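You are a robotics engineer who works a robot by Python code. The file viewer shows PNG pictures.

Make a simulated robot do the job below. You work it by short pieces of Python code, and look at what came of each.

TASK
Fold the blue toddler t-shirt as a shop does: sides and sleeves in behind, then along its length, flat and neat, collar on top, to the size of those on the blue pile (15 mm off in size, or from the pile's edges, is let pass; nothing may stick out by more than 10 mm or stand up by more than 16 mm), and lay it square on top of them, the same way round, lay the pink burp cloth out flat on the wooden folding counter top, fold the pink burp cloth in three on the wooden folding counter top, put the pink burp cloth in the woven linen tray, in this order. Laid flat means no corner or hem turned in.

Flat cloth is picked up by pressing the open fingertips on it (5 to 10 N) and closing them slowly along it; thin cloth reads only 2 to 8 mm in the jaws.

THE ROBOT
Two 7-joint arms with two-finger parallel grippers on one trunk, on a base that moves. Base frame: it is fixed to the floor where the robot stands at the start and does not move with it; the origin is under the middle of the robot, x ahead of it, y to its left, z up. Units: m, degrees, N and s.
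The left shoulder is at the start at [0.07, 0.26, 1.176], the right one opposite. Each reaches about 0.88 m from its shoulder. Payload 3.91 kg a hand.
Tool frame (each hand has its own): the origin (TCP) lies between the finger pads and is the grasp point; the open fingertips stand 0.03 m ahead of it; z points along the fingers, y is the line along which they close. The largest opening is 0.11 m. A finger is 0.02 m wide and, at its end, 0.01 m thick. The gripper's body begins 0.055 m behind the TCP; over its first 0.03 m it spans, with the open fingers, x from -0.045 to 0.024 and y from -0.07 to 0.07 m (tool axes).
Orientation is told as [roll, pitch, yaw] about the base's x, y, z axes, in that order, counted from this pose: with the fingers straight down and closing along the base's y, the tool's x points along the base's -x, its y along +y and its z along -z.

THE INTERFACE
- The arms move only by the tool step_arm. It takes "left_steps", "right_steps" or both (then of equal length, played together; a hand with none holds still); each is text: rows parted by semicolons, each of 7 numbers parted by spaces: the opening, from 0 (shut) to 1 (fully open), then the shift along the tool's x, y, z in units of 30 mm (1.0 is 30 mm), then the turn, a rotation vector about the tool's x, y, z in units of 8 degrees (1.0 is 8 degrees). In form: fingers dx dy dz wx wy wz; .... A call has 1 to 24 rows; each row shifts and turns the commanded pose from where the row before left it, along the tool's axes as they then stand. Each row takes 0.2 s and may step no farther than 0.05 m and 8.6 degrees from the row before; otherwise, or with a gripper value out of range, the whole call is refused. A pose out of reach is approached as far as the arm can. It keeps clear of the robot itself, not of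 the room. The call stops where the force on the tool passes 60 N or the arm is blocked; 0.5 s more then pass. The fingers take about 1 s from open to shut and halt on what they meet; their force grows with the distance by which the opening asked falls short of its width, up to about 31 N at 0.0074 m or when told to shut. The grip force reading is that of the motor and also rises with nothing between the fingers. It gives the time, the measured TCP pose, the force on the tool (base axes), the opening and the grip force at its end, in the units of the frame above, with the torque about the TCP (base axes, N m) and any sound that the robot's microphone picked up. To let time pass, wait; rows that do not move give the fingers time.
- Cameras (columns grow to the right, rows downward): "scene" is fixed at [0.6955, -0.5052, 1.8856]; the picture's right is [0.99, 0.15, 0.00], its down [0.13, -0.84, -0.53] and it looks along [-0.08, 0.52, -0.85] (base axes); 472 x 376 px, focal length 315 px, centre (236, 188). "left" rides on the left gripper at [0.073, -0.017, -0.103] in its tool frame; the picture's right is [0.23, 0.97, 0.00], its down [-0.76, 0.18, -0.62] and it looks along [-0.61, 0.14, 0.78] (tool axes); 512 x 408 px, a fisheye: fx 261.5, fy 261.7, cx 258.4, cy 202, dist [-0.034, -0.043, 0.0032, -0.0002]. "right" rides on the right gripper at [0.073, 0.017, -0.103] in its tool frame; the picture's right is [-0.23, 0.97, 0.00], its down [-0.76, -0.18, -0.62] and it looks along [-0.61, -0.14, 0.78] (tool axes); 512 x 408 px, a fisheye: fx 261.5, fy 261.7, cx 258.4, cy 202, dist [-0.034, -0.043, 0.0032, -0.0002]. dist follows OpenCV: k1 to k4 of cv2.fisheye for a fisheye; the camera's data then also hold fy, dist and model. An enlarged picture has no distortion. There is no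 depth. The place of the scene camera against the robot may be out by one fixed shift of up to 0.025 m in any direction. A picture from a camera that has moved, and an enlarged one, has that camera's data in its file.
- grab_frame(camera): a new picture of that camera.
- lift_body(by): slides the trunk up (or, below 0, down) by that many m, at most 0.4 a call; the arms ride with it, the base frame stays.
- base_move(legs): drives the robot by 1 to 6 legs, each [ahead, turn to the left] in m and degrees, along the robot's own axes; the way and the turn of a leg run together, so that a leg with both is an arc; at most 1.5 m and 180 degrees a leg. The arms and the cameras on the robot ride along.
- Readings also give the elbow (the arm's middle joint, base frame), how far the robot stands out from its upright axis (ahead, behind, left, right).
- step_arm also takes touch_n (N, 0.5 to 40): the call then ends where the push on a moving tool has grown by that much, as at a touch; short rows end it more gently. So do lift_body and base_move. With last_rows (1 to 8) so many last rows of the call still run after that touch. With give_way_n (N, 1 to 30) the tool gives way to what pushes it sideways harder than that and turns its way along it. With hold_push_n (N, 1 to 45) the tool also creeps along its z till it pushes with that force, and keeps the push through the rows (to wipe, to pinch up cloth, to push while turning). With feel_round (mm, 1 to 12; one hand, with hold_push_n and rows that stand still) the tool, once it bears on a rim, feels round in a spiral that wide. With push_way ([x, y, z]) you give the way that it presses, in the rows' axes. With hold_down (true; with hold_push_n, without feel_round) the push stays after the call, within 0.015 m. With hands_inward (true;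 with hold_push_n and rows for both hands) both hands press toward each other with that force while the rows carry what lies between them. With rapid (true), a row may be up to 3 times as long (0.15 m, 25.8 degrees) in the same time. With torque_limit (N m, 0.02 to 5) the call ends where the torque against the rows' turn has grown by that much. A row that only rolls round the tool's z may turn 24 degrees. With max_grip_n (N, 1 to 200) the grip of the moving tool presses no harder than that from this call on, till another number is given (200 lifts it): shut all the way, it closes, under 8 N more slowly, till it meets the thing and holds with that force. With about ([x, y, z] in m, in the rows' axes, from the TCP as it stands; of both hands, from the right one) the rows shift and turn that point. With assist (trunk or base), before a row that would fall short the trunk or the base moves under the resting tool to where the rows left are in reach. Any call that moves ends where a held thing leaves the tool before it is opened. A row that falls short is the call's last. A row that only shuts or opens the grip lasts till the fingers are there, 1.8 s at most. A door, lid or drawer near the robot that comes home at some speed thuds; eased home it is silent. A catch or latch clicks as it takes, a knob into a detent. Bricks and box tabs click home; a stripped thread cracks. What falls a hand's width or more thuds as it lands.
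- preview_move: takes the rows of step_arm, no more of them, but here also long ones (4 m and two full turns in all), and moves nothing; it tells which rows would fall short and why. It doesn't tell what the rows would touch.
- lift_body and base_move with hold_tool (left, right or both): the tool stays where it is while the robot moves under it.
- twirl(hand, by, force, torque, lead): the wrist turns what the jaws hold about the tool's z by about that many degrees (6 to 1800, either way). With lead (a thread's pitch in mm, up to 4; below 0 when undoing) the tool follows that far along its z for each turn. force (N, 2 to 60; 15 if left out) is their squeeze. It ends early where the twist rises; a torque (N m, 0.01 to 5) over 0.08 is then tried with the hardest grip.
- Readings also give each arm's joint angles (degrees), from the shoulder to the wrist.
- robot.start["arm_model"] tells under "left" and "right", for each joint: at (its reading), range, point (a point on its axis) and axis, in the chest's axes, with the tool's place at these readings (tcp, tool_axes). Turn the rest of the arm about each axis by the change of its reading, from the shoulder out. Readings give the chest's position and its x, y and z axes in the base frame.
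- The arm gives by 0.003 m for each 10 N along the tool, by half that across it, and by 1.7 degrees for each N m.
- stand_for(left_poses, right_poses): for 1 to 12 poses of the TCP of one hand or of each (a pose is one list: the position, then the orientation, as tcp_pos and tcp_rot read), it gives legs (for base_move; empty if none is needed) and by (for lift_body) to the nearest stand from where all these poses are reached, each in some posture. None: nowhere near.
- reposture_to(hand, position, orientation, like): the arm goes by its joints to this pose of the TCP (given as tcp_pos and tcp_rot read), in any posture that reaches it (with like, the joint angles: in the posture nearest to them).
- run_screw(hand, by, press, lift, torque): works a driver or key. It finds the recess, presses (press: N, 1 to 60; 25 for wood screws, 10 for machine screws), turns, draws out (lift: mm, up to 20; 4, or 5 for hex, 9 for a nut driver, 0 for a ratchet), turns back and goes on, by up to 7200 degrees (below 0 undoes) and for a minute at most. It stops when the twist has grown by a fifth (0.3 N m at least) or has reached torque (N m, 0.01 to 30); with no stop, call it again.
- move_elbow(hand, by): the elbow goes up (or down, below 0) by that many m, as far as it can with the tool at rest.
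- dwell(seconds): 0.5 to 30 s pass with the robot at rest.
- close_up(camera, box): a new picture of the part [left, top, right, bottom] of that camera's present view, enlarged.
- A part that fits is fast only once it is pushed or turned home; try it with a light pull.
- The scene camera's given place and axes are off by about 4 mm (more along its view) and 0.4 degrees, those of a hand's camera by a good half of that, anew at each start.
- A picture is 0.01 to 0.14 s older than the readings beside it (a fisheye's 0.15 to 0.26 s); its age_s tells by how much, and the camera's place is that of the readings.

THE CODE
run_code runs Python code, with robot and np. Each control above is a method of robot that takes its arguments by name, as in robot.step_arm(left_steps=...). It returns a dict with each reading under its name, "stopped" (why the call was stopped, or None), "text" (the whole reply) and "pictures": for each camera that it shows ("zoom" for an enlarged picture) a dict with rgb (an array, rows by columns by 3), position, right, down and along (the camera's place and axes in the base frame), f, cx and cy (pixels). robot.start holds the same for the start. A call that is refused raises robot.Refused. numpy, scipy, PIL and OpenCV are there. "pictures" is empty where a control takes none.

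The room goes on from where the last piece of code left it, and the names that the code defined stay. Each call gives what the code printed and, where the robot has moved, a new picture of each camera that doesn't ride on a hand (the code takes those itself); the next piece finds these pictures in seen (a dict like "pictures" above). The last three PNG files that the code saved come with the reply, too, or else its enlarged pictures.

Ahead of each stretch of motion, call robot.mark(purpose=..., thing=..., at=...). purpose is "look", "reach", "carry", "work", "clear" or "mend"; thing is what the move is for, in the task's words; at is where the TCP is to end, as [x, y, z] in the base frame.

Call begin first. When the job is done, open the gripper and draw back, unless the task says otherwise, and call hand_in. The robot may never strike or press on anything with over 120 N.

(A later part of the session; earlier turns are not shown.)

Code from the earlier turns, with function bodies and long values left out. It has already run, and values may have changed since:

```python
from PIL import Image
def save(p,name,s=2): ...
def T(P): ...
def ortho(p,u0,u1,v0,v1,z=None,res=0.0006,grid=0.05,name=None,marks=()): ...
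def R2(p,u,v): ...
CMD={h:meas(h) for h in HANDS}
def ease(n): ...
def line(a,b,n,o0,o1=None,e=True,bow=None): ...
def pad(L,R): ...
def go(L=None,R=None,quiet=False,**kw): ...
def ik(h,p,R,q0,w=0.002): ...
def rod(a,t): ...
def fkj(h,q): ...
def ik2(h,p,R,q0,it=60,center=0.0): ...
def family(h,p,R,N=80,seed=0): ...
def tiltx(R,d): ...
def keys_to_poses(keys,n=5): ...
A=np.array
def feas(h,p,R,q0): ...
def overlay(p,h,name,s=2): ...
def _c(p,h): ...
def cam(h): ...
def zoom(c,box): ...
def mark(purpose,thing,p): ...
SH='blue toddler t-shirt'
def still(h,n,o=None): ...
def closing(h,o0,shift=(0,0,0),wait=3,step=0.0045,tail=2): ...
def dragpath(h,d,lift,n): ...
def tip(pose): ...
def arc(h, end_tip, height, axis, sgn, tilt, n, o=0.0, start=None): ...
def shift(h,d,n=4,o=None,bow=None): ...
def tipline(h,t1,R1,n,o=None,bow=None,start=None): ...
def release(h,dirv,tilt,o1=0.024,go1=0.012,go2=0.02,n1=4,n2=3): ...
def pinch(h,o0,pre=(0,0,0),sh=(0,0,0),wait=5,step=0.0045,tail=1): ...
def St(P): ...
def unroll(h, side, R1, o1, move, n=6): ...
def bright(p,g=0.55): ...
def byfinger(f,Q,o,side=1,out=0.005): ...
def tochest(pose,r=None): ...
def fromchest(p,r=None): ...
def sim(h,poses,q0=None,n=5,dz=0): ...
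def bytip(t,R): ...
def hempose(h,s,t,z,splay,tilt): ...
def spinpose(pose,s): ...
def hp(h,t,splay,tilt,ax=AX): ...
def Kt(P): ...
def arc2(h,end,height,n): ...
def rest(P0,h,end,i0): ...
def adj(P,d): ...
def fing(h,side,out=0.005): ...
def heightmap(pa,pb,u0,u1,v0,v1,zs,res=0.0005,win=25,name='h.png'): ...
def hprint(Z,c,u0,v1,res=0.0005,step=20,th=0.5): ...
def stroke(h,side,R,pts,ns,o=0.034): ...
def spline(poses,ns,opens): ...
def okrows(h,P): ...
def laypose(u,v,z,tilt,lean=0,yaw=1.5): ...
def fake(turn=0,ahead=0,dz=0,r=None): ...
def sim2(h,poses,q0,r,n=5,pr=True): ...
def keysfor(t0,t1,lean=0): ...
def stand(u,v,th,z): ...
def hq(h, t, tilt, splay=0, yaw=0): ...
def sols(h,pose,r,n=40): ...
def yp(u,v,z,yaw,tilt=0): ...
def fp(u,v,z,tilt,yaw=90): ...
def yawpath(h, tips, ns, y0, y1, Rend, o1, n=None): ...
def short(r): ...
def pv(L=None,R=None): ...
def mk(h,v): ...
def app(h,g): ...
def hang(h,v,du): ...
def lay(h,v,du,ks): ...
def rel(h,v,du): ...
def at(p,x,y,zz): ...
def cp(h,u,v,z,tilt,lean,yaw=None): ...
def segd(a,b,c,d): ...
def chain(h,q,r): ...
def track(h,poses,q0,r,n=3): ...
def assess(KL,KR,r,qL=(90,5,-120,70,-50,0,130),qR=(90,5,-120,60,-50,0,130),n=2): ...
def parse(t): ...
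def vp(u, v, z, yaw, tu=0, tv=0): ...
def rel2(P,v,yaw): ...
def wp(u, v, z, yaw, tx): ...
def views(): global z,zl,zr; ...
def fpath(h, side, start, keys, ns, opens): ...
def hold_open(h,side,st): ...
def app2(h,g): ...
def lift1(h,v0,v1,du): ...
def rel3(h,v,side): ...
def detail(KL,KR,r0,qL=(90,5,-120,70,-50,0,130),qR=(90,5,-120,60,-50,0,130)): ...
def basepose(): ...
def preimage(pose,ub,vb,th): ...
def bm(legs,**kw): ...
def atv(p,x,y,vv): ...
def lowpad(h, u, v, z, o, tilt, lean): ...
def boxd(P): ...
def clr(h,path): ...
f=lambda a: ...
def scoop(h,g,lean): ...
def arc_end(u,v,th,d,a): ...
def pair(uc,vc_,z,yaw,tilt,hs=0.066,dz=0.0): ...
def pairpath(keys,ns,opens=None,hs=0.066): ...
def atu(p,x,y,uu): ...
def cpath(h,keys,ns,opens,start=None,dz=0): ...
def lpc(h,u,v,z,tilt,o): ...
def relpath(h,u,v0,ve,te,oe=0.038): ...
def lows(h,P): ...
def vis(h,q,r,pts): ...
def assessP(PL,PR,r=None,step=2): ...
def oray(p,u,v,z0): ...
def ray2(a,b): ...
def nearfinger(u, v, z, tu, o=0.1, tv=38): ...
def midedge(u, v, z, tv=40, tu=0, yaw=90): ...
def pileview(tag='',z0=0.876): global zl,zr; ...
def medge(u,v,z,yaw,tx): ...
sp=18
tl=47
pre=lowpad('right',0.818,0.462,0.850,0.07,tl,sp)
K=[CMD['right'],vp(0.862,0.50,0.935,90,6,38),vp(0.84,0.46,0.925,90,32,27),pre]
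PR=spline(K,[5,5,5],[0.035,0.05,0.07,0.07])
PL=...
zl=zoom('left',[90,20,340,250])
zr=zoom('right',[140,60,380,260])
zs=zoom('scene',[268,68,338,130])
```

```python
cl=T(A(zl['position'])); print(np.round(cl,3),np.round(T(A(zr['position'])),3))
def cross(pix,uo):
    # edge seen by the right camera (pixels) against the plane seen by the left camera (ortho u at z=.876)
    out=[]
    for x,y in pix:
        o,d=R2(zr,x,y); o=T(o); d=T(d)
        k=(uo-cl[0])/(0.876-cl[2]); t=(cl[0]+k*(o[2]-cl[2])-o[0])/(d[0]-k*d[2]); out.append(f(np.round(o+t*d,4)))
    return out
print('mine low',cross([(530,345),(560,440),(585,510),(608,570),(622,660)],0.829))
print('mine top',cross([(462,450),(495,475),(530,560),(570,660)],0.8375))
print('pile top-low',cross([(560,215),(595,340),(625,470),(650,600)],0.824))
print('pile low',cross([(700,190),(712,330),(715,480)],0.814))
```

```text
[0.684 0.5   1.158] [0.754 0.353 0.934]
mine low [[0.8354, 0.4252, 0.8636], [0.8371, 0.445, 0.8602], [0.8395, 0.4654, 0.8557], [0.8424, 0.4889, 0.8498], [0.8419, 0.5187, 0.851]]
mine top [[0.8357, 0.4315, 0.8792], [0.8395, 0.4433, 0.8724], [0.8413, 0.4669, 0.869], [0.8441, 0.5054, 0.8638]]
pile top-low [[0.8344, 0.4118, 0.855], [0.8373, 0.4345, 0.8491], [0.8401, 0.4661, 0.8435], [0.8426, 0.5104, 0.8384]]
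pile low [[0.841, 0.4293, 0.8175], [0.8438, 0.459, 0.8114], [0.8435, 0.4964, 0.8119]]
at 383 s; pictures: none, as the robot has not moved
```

```python
k1=lowpad('right',0.840,0.452,0.8535,0.062,tl,sp)
mark('reach',SH,k1[0]); go(None,line(CMD['right'],k1,3,0.07,0.062),touch_n=4)
zr=zoom('right',[170,70,350,230]); save(bright(zr,0.55),'zr.png',2)
zs=zoom('scene',[268,88,308,124]); save(bright(zs,0.55),'zs.png',2)
```

```text
t 384.1 stopped None
left uvz [0.7892 0.5444 1.1005] rot [23.1, -18.5, 1.1] err [-0.5 -0.  -0.6] F [0.4 0.5 1.1] open 0.0391 grip 0.0 elbow [0.52 0.59 1.4 ] q [118.6, -0.1, -117.8, 83.2, -73.3, 3.2, 143.7]
right uvz [0.8404 0.4431 0.895 ] rot [-48.1, -12.0, 111.6] err [ 0.1  0.4 -0.6] F [-0.3  0.   0.5] open 0.0617 grip 0.1 elbow [0.74 0.18 1.22] q [90.3, 0.0, -121.1, 86.3, -55.3, -46.9, 101.1]
at 384 s; pictures: scene, zr.png, zs.png
```

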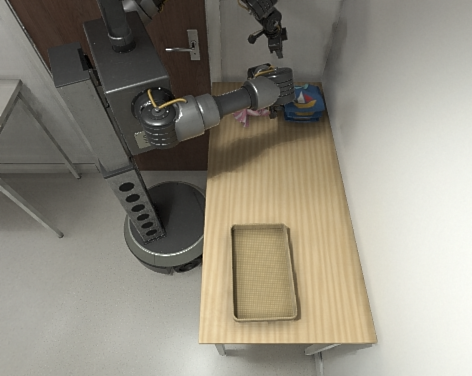

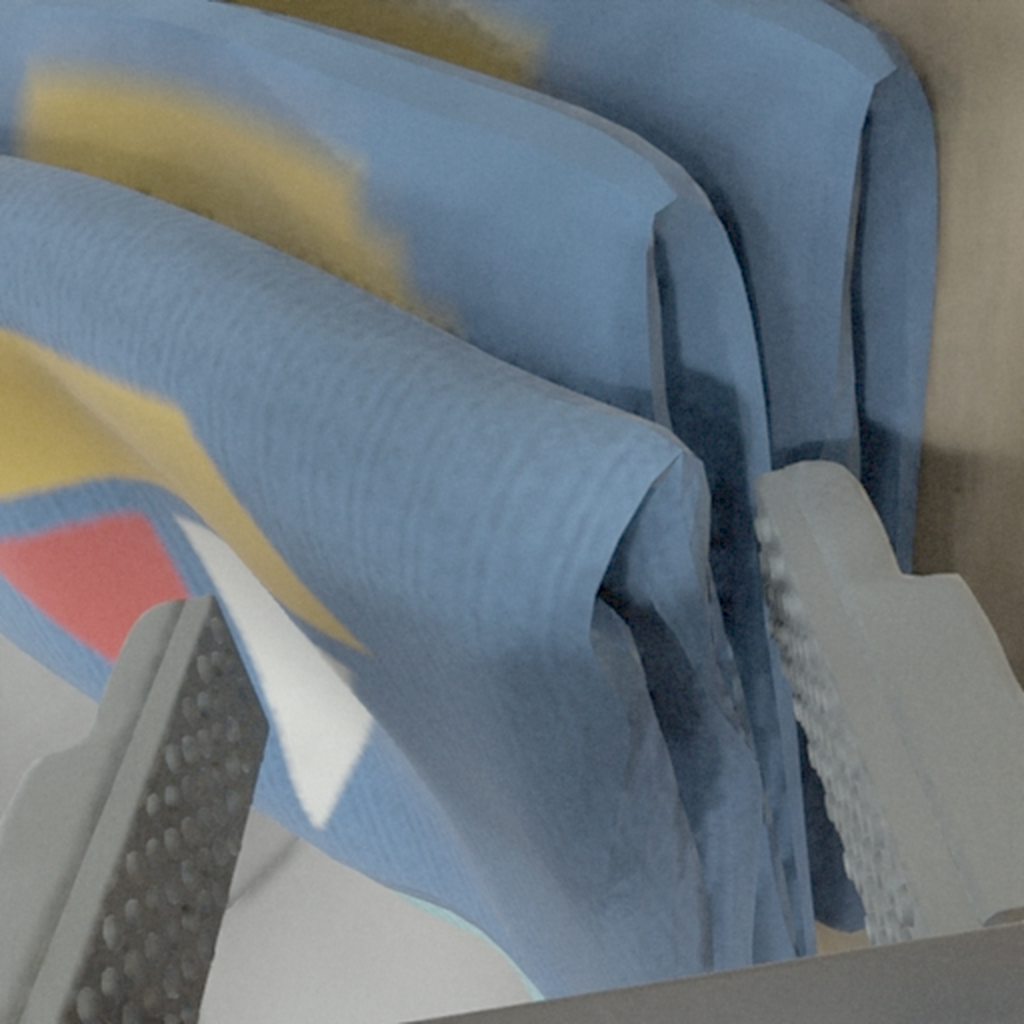

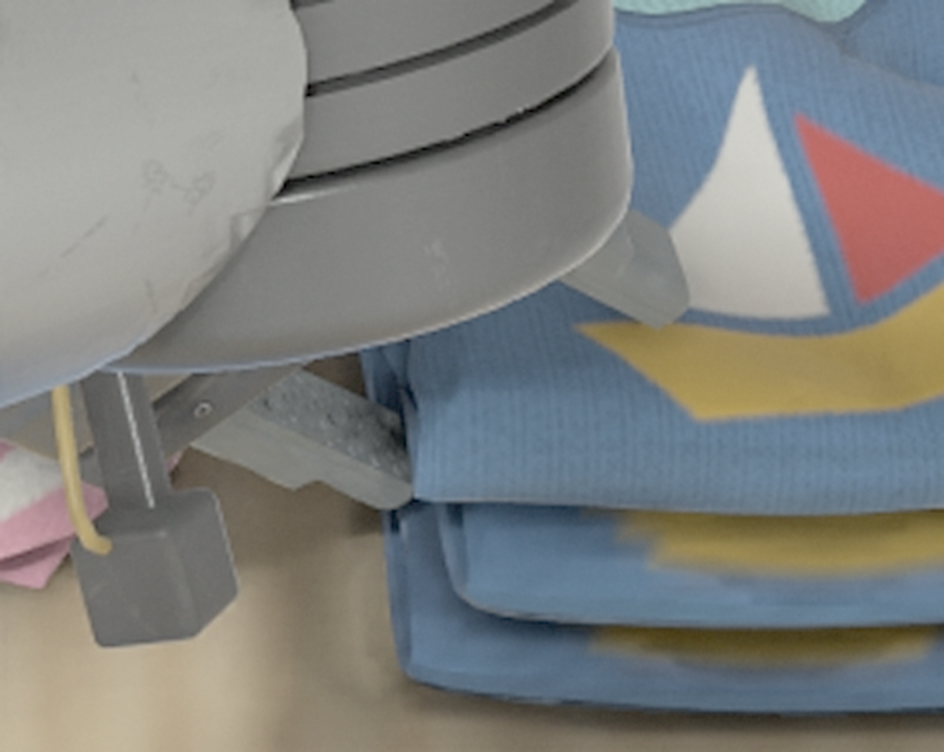

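```python
K=[k1,lowpad('right',0.8455,0.452,0.8575,0.054,tl,sp),lowpad('right',0.848,0.452,0.866,0.036,tl,sp),lowpad('right',0.850,0.452,0.871,0.018,tl,sp),hq('right',(0.8535,0.452,0.875),tl,sp)]
P=spline(K,[2,2,2,2],[0.062,0.054,0.036,0.018,0.0]); P+=[P[-1]]*2
mark('reach',SH,K[-1][0]); go(None,P)
zr=zoom('right',[170,70,350,230]); save(bright(zr,0.55),'zr.png',2)
zs=zoom('scene',[268,68,338,130]); save(bright(zs,0.6),'zs.png',2)
def topv(tag):
    global zl
    zl=zoom('left',[90,20,340,250]); ortho(zl,0.80,1.05,0.38,0.64,z=0.876,res=0.0004,grid=0.02,name='oa.png'); save(bright(A(Image.open('oa.png')),0.55),'o%s.png'%tag,1.4)
topv('9'); save(bright(zr,0.55),'zr.png',2); save(bright(zs,0.6),'zs.png',2)
```

```text
t 386.2 stopped None
left uvz [0.7892 0.5444 1.1005] rot [23.1, -18.5, 1.1] err [-0.5 -0.  -0.6] F [0.5 0.7 1.1] open 0.0391 grip 0.0 elbow [0.52 0.59 1.4 ] q [118.6, -0.1, -117.8, 83.2, -73.3, 3.2, 143.7]
right uvz [0.8333 0.4433 0.8944] rot [-48.4, -11.9, 111.6] err [ 0.6  0.6 -0.1] F [ 0.7 -0.1  1.5] open 0.008 grip 7.3 elbow [0.74 0.18 1.21] q [89.9, -0.4, -120.5, 87.1, -57.2, -48.1, 102.6]
at 386 s; pictures: scene, o9.png, zr.png, zs.png
```

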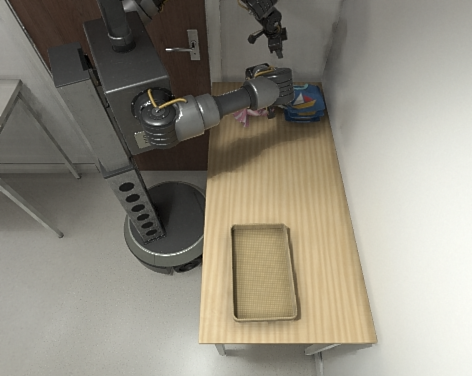

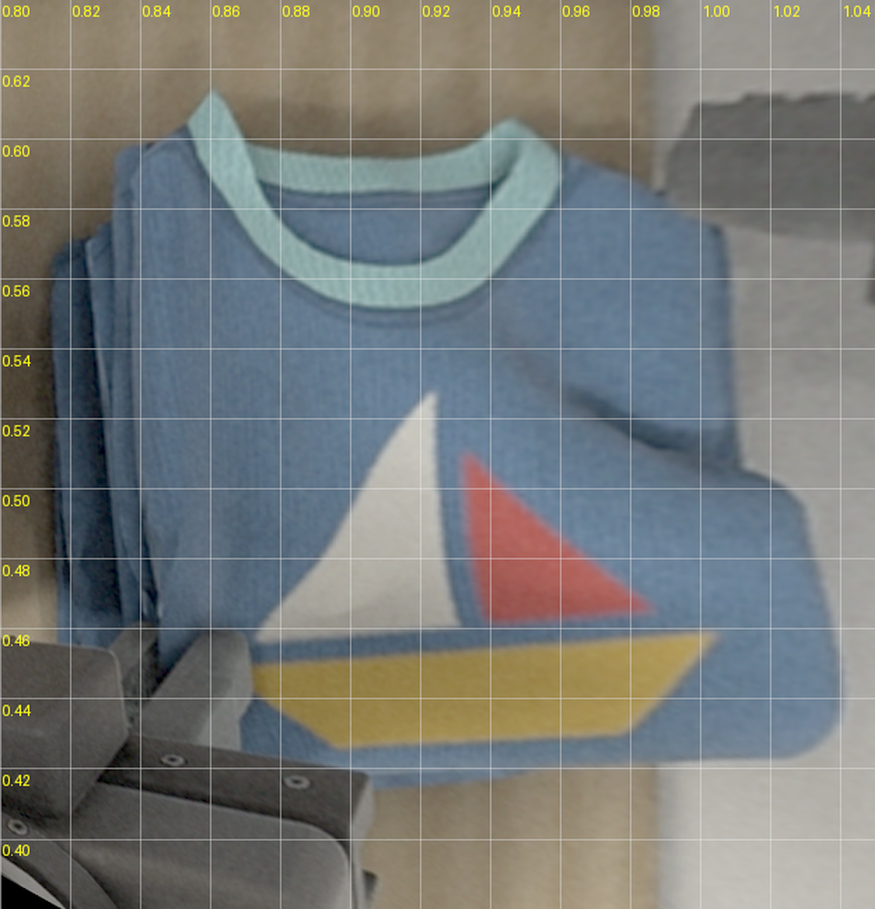

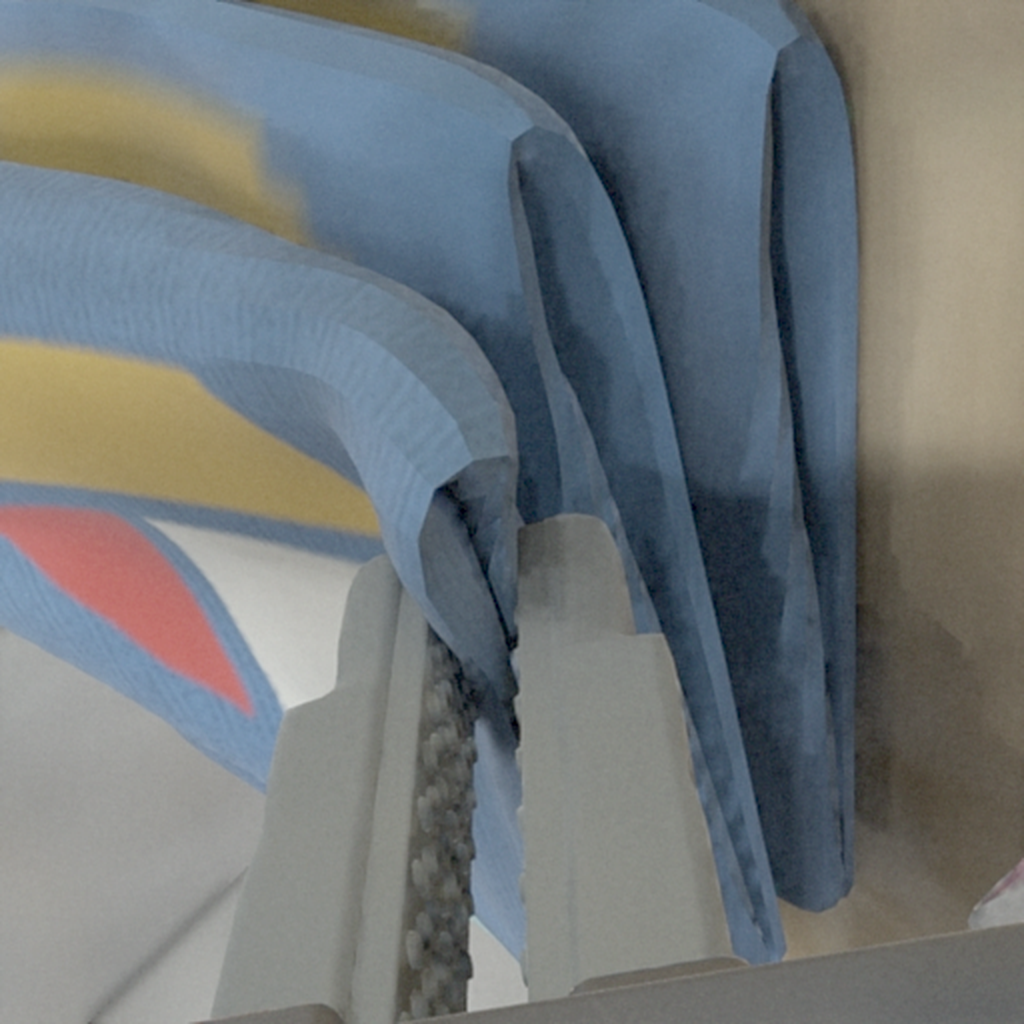

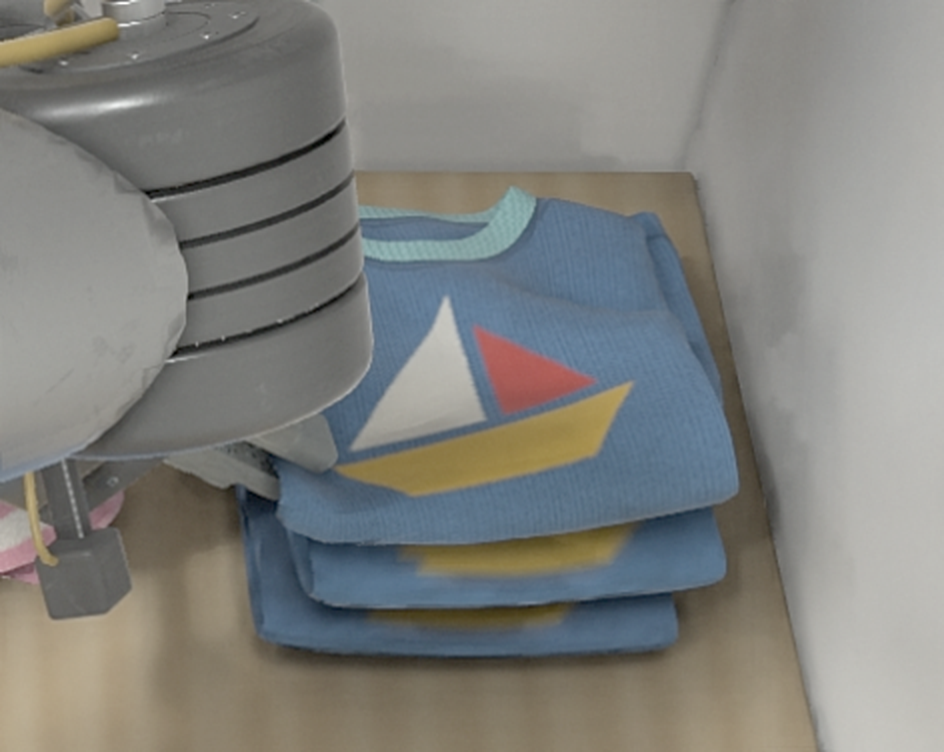

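```python
for nm,(x,y,zz) in dict(topL=(310,590,.845),topR=(724,572,.845),topM=(500,605,.845),lowL=(262,635,.83),lowR=(678,638,.83),lowM=(470,657,.83),mineR=(737,488,.872),mineM=(480,538,.868),mineL=(285,520,.875),hemR=(660,213,.872),shR=(636,215,.877)).items():
    print(nm,f(at(zs,x,y,zz)))
print('before');
for nm,(x,y,zz) in dict(topL=(283,585,.845),topR=(703,580,.845),topM=(490,607,.845),lowL=(253,632,.83),lowR=(670,640,.83),lowM=(460,657,.83),mineR=(734,505,.872),mineM=(480,541,.868),mineL=(256,525,.868)).items():
    print(nm,f(at(zs,x,y,zz)))
```

```text
topL [0.86, 0.416, 0.845]
topR [1.017, 0.425, 0.845]
topM [0.93, 0.408, 0.845]
lowL [0.843, 0.408, 0.83]
lowR [1.0, 0.406, 0.83]
lowM [0.921, 0.397, 0.83]
mineR [1.017, 0.441, 0.872]
mineM [0.92, 0.42, 0.868]
mineL [0.847, 0.422, 0.875]
hemR [1.01, 0.593, 0.872]
shR [0.998, 0.586, 0.877]
before
topL [0.85, 0.419, 0.845]
topR [1.008, 0.421, 0.845]
topM [0.927, 0.407, 0.845]
lowL [0.84, 0.409, 0.83]
lowR [0.997, 0.405, 0.83]
lowM [0.917, 0.397, 0.83]
mineR [1.015, 0.433, 0.872]
mineM [0.92, 0.418, 0.868]
mineL [0.838, 0.426, 0.868]
at 386 s; pictures: none, as the robot has not moved
```

```python
k2=hq('right',(0.852,0.439,0.876),tl,sp)
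mark('work',SH,k2[0]); go(None,line(CMD['right'],k2,4,0))
zs=zoom('scene',[268,68,338,130]); topv('10')
save(np.hstack([A(Image.open('o9.png')),A(Image.open('o10.png'))]),'o.png',1); save(bright(zs,0.6),'zs.png',2)
zr=zoom('right',[60,20,380,280]); save(bright(zr,0.55),'zr.png',2)
```

```text
t 387.4 stopped None
left uvz [0.7891 0.5444 1.1008] rot [23.1, -18.5, 1.1] err [-0.6 -0.  -0.3] F [0.3 0.7 1.1] open 0.0391 grip 0.1 elbow [0.52 0.59 1.4 ] q [118.9, -0.1, -117.7, 83.1, -73.4, 3.5, 143.5]
right uvz [0.8314 0.4302 0.8954] rot [-48.4, -12.0, 111.7] err [ 0.3  0.5 -0.1] F [0.1 0.4 1.1] open 0.0078 grip 7.6 elbow [0.75 0.18 1.22] q [91.0, 0.8, -121.3, 90.5, -58.0, -48.7, 104.9]
at 387 s; pictures: scene, o.png, zs.png, zr.png
```

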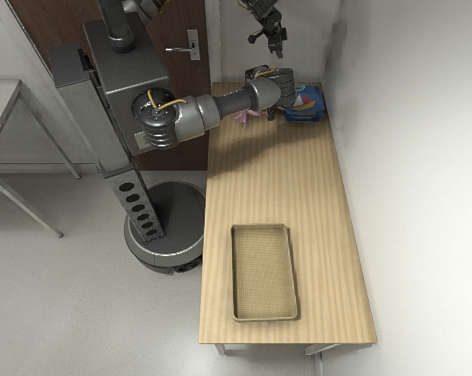

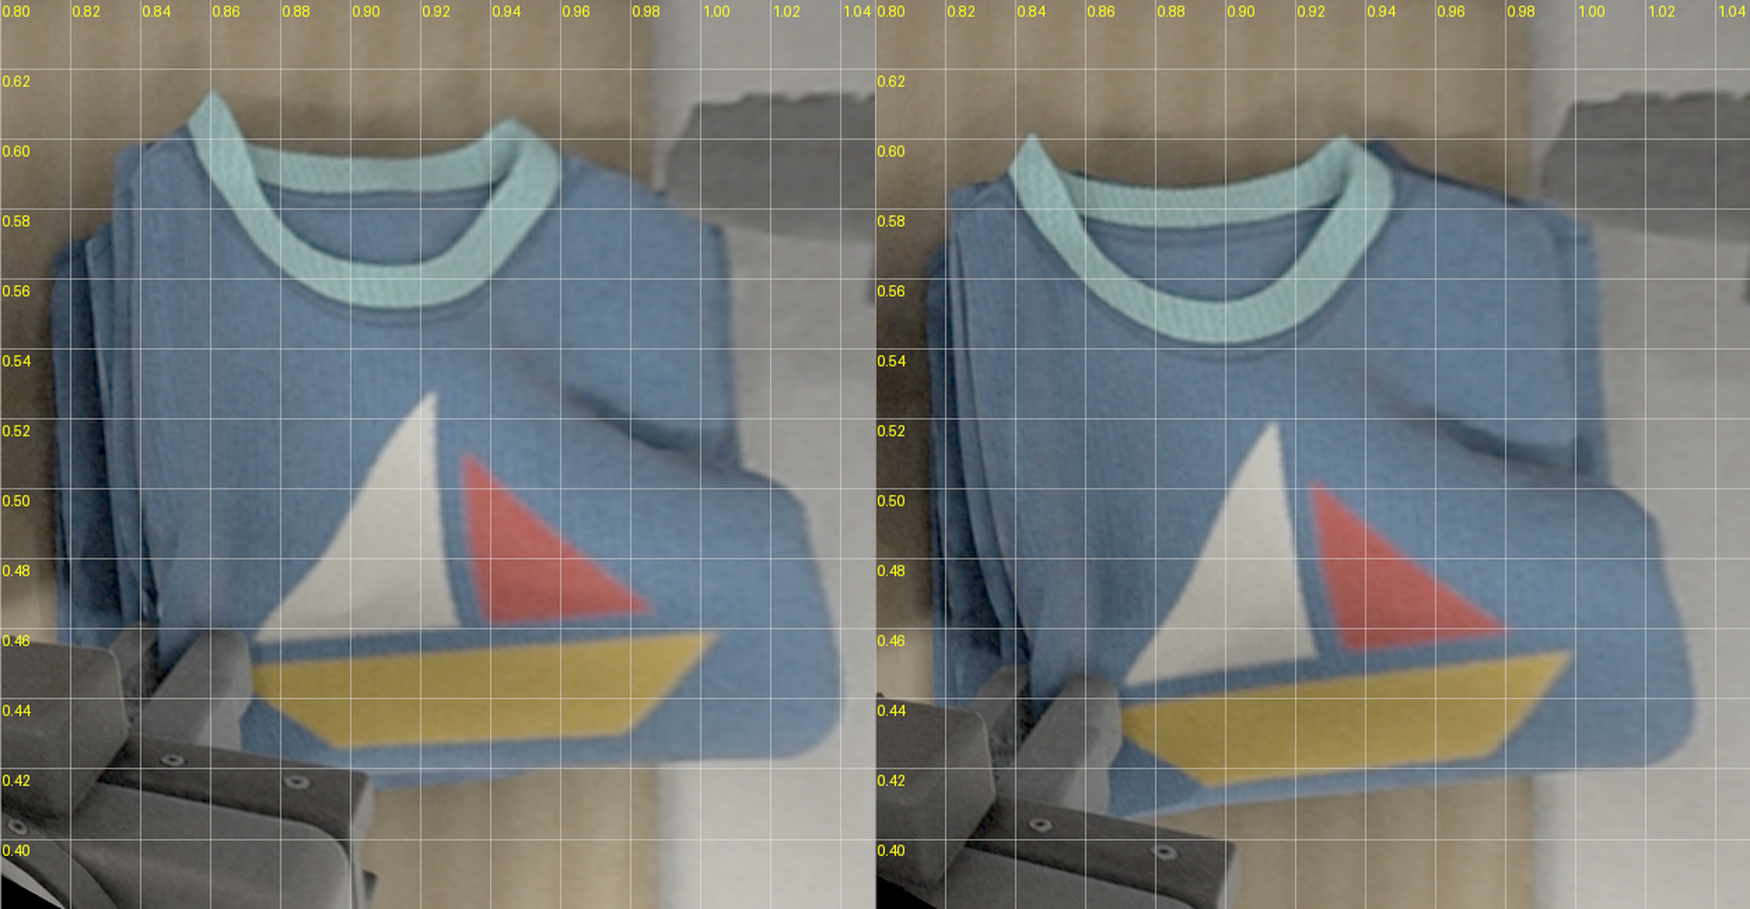

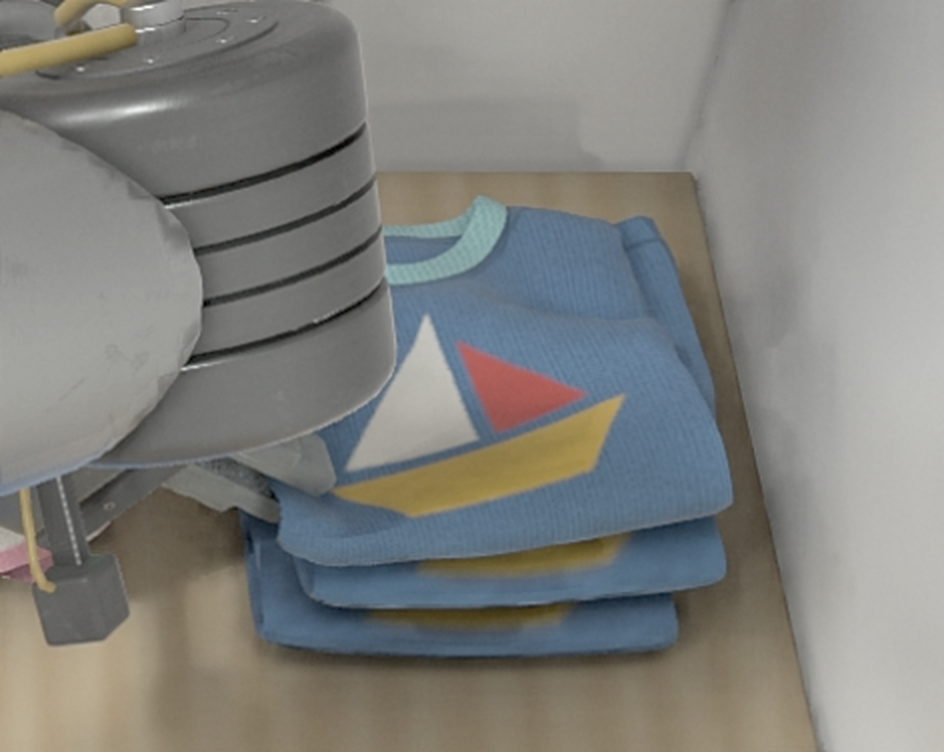

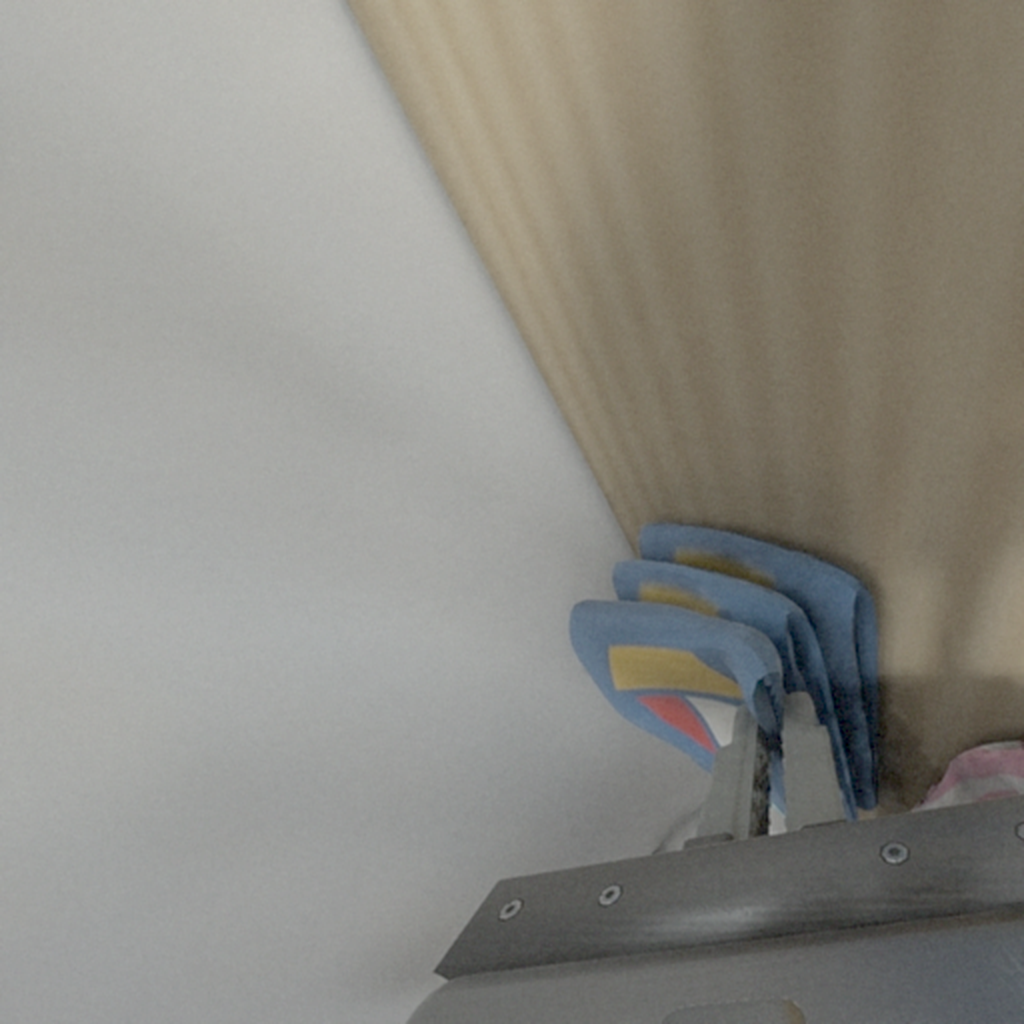

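```python
k3=hq('right',(0.852,0.442,0.877),tl,sp,-16)
P=line(CMD['right'],k3,4,0); print(pv(None,P)); a,b=assessP(None,P); print(lows('right',P)[-1])
```

```text
OK
{'eL': 0.0, 'eR': 0.0001, 'mL': 17.0, 'mR': 11.0, 'd': 0.03, 'wall': 0.046} end q [ 122.   -2. -124.   84.  -67.    7.  146.] [  91.  -10. -123.   78.  -73.  -40.  127.] elbows [0.52 0.58 1.41] [0.71 0.24 1.21]
[0.741 0.423 0.876 0.845 0.434 0.868]
at 387 s; pictures: scene
```

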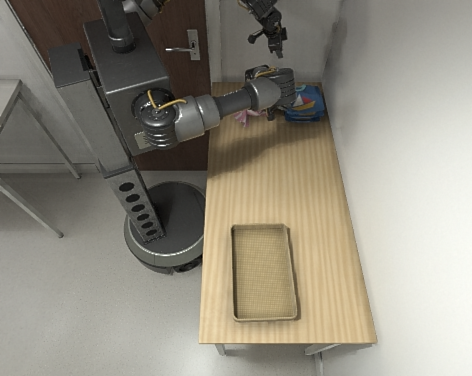

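```python
mark('work',SH,k3[0]); go(None,P)
zs=zoom('scene',[268,68,338,130]); topv('11')
save(np.hstack([A(Image.open('o10.png')),A(Image.open('o11.png'))]),'o.png',1); save(bright(zs,0.6),'zs.png',2)
save(bright(zl,0.55),'zl.png',2)
```

```text
t 388.6 stopped None
left uvz [0.7891 0.5451 1.1005] rot [23.1, -18.5, 1.1] err [-0.6  0.7 -0.6] F [0.3 0.9 1.2] open 0.0391 grip 0.1 elbow [0.52 0.59 1.4 ] q [118.8, 0.0, -117.7, 83.0, -73.4, 3.5, 143.4]
right uvz [0.8301 0.439  0.8959] rot [-48.2, -12.1, 95.9] err [ 0.7  0.2 -0.6] F [0.  0.2 1.1] open 0.0078 grip 7.1 elbow [0.72 0.22 1.19] q [86.8, -7.4, -115.2, 77.3, -77.4, -46.0, 122.4]
at 389 s; pictures: scene, o.png, zs.png, zl.png
```

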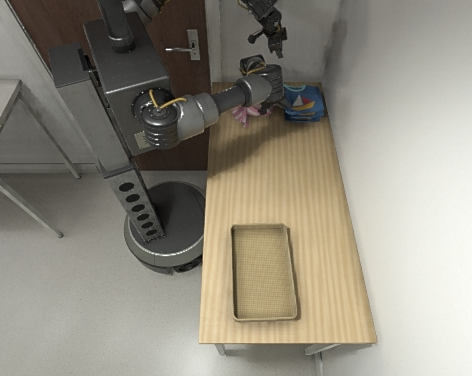

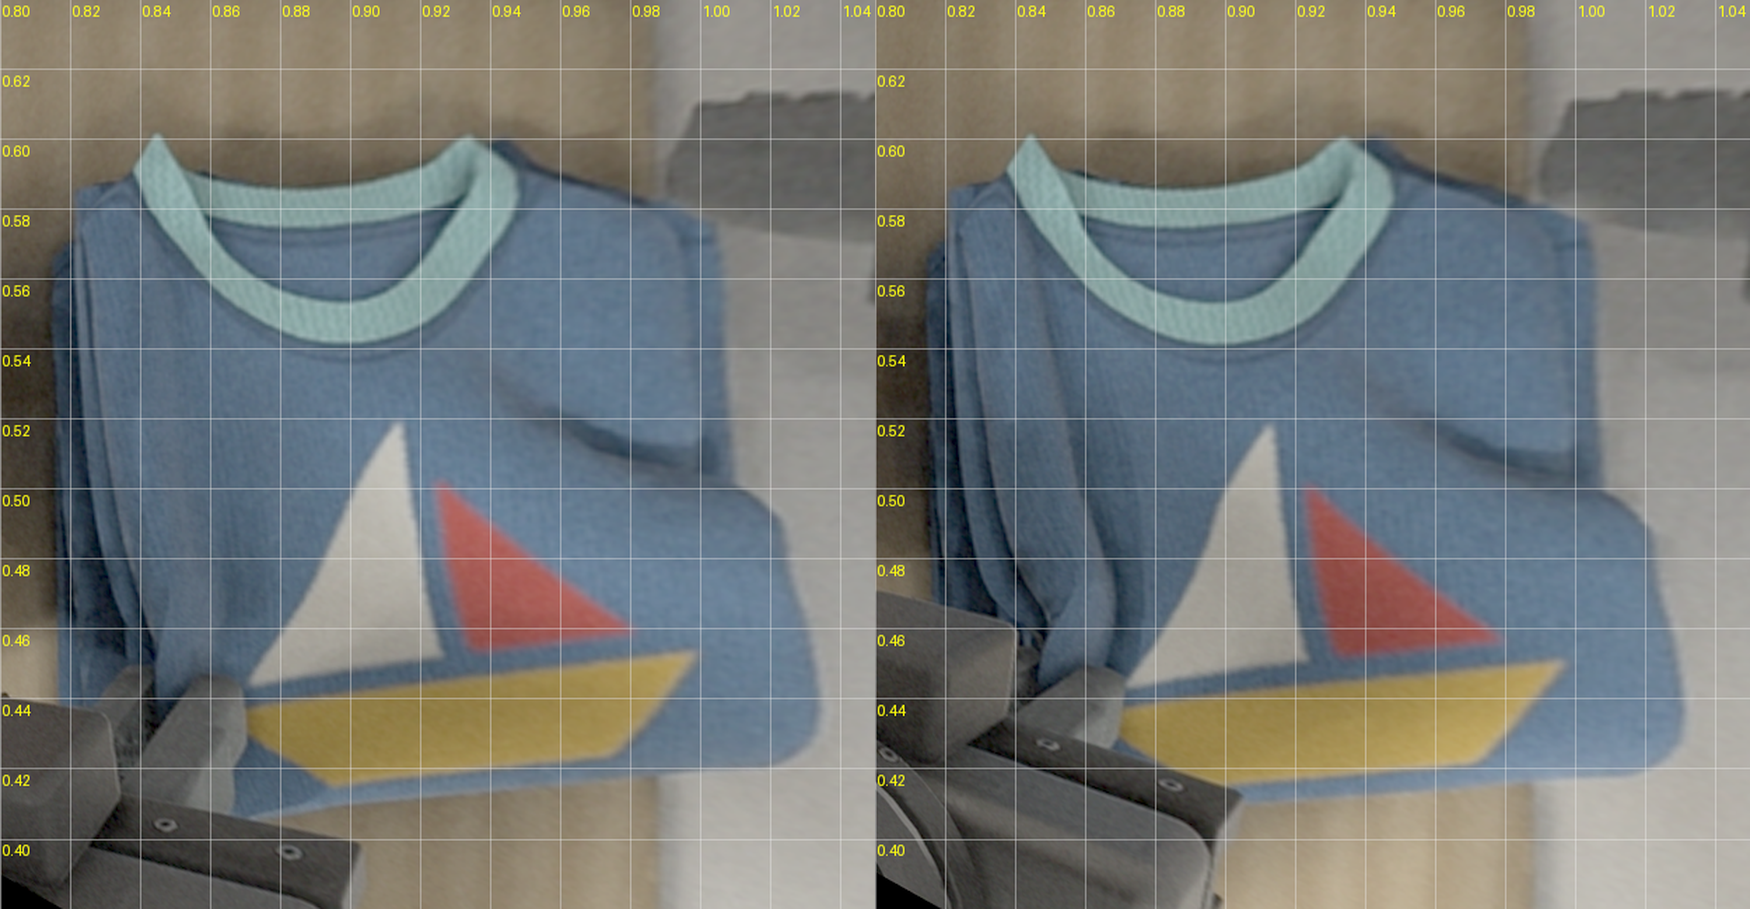

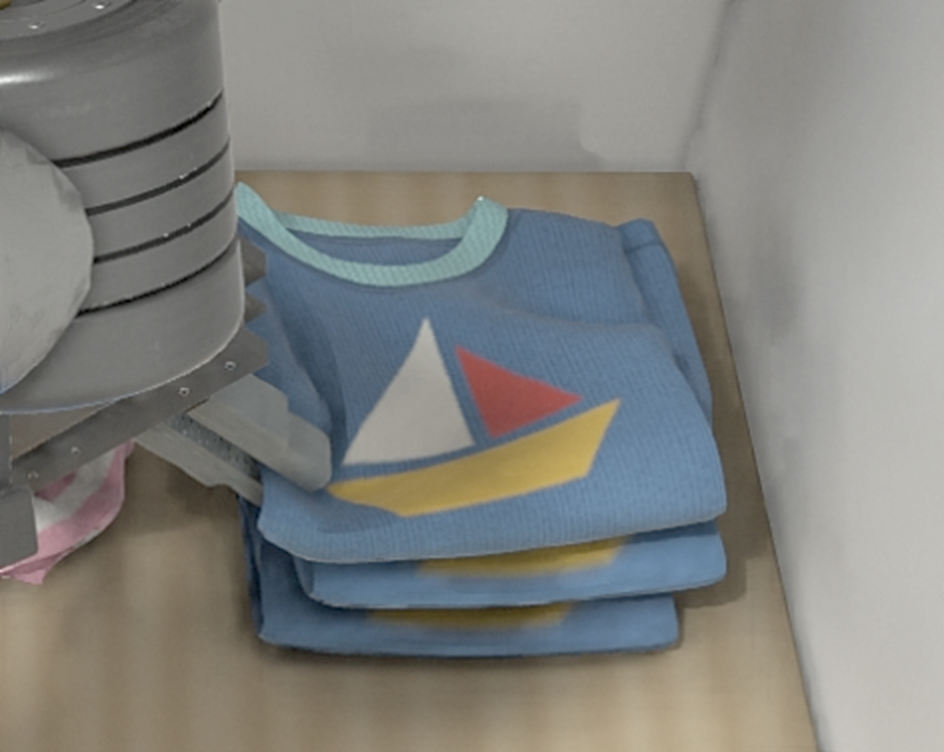

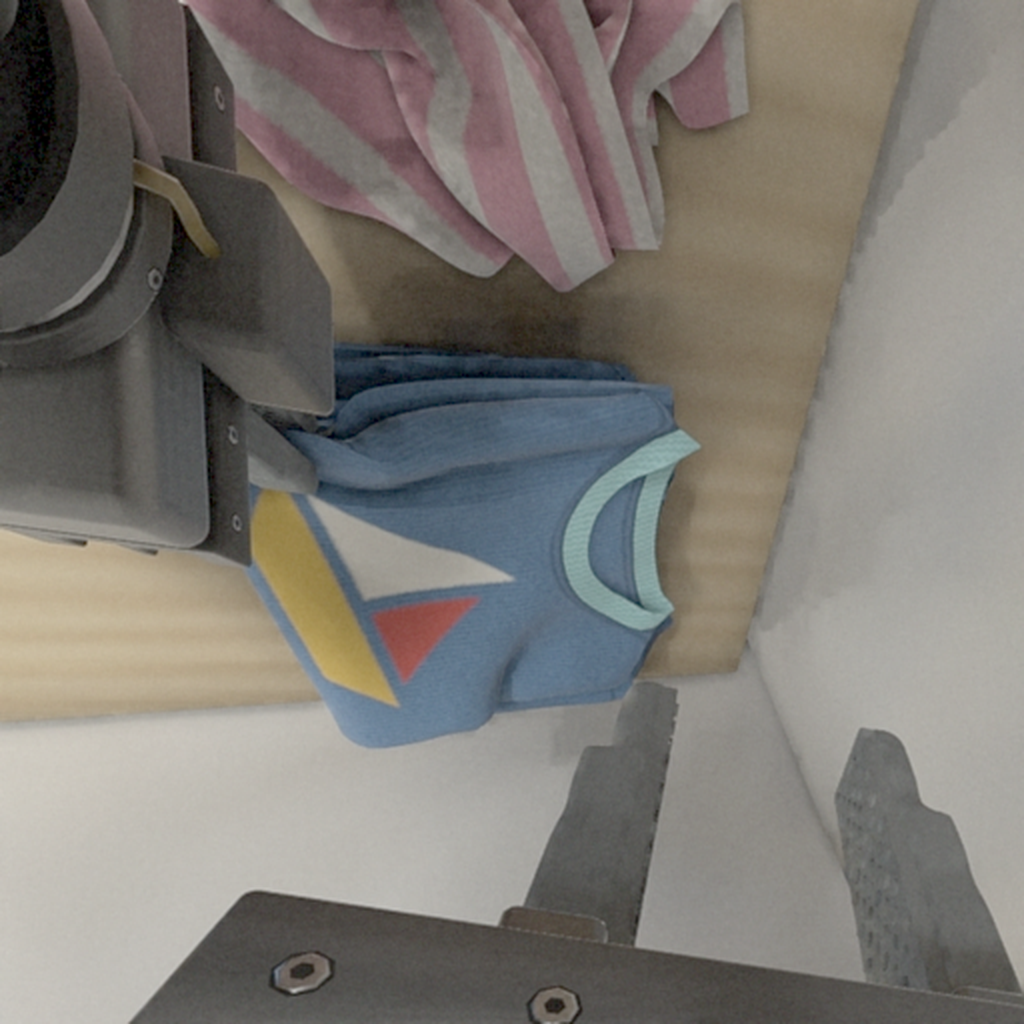

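```python
tl2,sp2=42,30
r0=hq('right',(0.850,0.441,0.876),tl,sp,0)
r1=lowpad('right',0.842,0.441,0.872,0.03,tl,sp); r2=lowpad('right',0.820,0.443,0.871,0.05,tl,sp)
r3=lowpad('right',0.808,0.50,0.885,0.062,tl2,sp2-4); r4=lowpad('right',0.810,0.562,0.872,0.066,tl2,sp2)
P=line(CMD['right'],r0,3,0)+spline([r0,r1,r2,r3,r4],[2,2,4,4],[0.008,0.03,0.05,0.062,0.066])
nx=line(r4,lowpad('right',0.833,0.565,0.853,0.062,tl2,sp2),3,0.062)
print(okrows('right',P),pv(None,P+nx)); a,b=assessP(None,P+nx); print(lows('right',P+nx)[4:])
```

```text
(np.float64(0.0184), np.float64(6.87)) OK
{'eL': 0.0, 'eR': 0.0001, 'mL': 17.0, 'mR': 11.0, 'd': 0.005, 'wall': 0.046} end q [ 122.   -2. -124.   84.  -67.    7.  146.] [  78.   -0. -103.   70.  -35.  -43.   65.] elbows [0.52 0.58 1.41] [0.73 0.18 1.14]
[[0.751 0.392 0.882 0.837 0.431 0.863]
 [0.744 0.393 0.885 0.827 0.432 0.862]
 [0.736 0.394 0.888 0.815 0.433 0.862]
 [0.733 0.398 0.894 0.81  0.441 0.865]
 [0.733 0.411 0.9   0.807 0.456 0.869]
 [0.734 0.427 0.905 0.805 0.474 0.873]
 [0.735 0.441 0.908 0.804 0.491 0.875]
 [0.736 0.457 0.906 0.804 0.508 0.873]
 [0.738 0.474 0.901 0.804 0.526 0.869]
 [0.74  0.489 0.896 0.805 0.543 0.864]
 [0.741 0.499 0.893 0.806 0.553 0.862]
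 [0.747 0.5   0.887 0.814 0.554 0.857]
 [0.757 0.501 0.878 0.823 0.555 0.848]
 [0.763 0.502 0.873 0.829 0.556 0.843]]
at 389 s; pictures: scene
```

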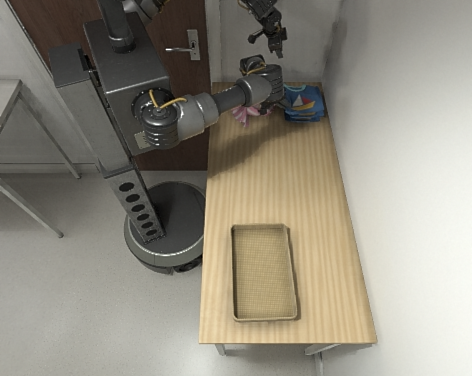

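```python
r3=lowpad('right',0.815,0.50,0.890,0.062,tl2,sp2-4); r4=lowpad('right',0.817,0.560,0.884,0.064,tl2,sp2); r5=lowpad('right',0.820,0.563,0.862,0.064,tl2,sp2)
P=line(CMD['right'],r0,3,0)+spline([r0,r1,r2,r3,r4,r5],[2,2,4,4,2],[0.008,0.03,0.05,0.062,0.064,0.064])
print(pv(None,P)); mark('reach',SH,r5[0]); go(None,P)
zs=zoom('scene',[268,68,338,130]); topv('12'); save(bright(zs,0.6),'zs.png',2)
zr=zoom('right',[140,60,380,260]); save(bright(zr,0.55),'zr.png',2)
```

```text
OK
t 392.5 stopped None
left uvz [0.7893 0.5448 1.1005] rot [23.1, -18.5, 1.1] err [-0.5  0.3 -0.6] F [0.4 0.5 1. ] open 0.0391 grip 0.1 elbow [0.52 0.59 1.4 ] q [118.5, 0.0, -117.8, 83.2, -73.2, 3.2, 143.6]
right uvz [0.8269 0.5483 0.9022] rot [-46.0, -21.6, 119.4] err [ 0.5  0.3 -0.5] F [-0.1 -0.1  0.8] open 0.065 grip 0.0 elbow [0.72 0.21 1.2 ] q [88.3, -5.6, -119.7, 73.0, -36.0, -37.2, 85.4]
at 393 s; pictures: scene, o12.png, zs.png, zr.png
```

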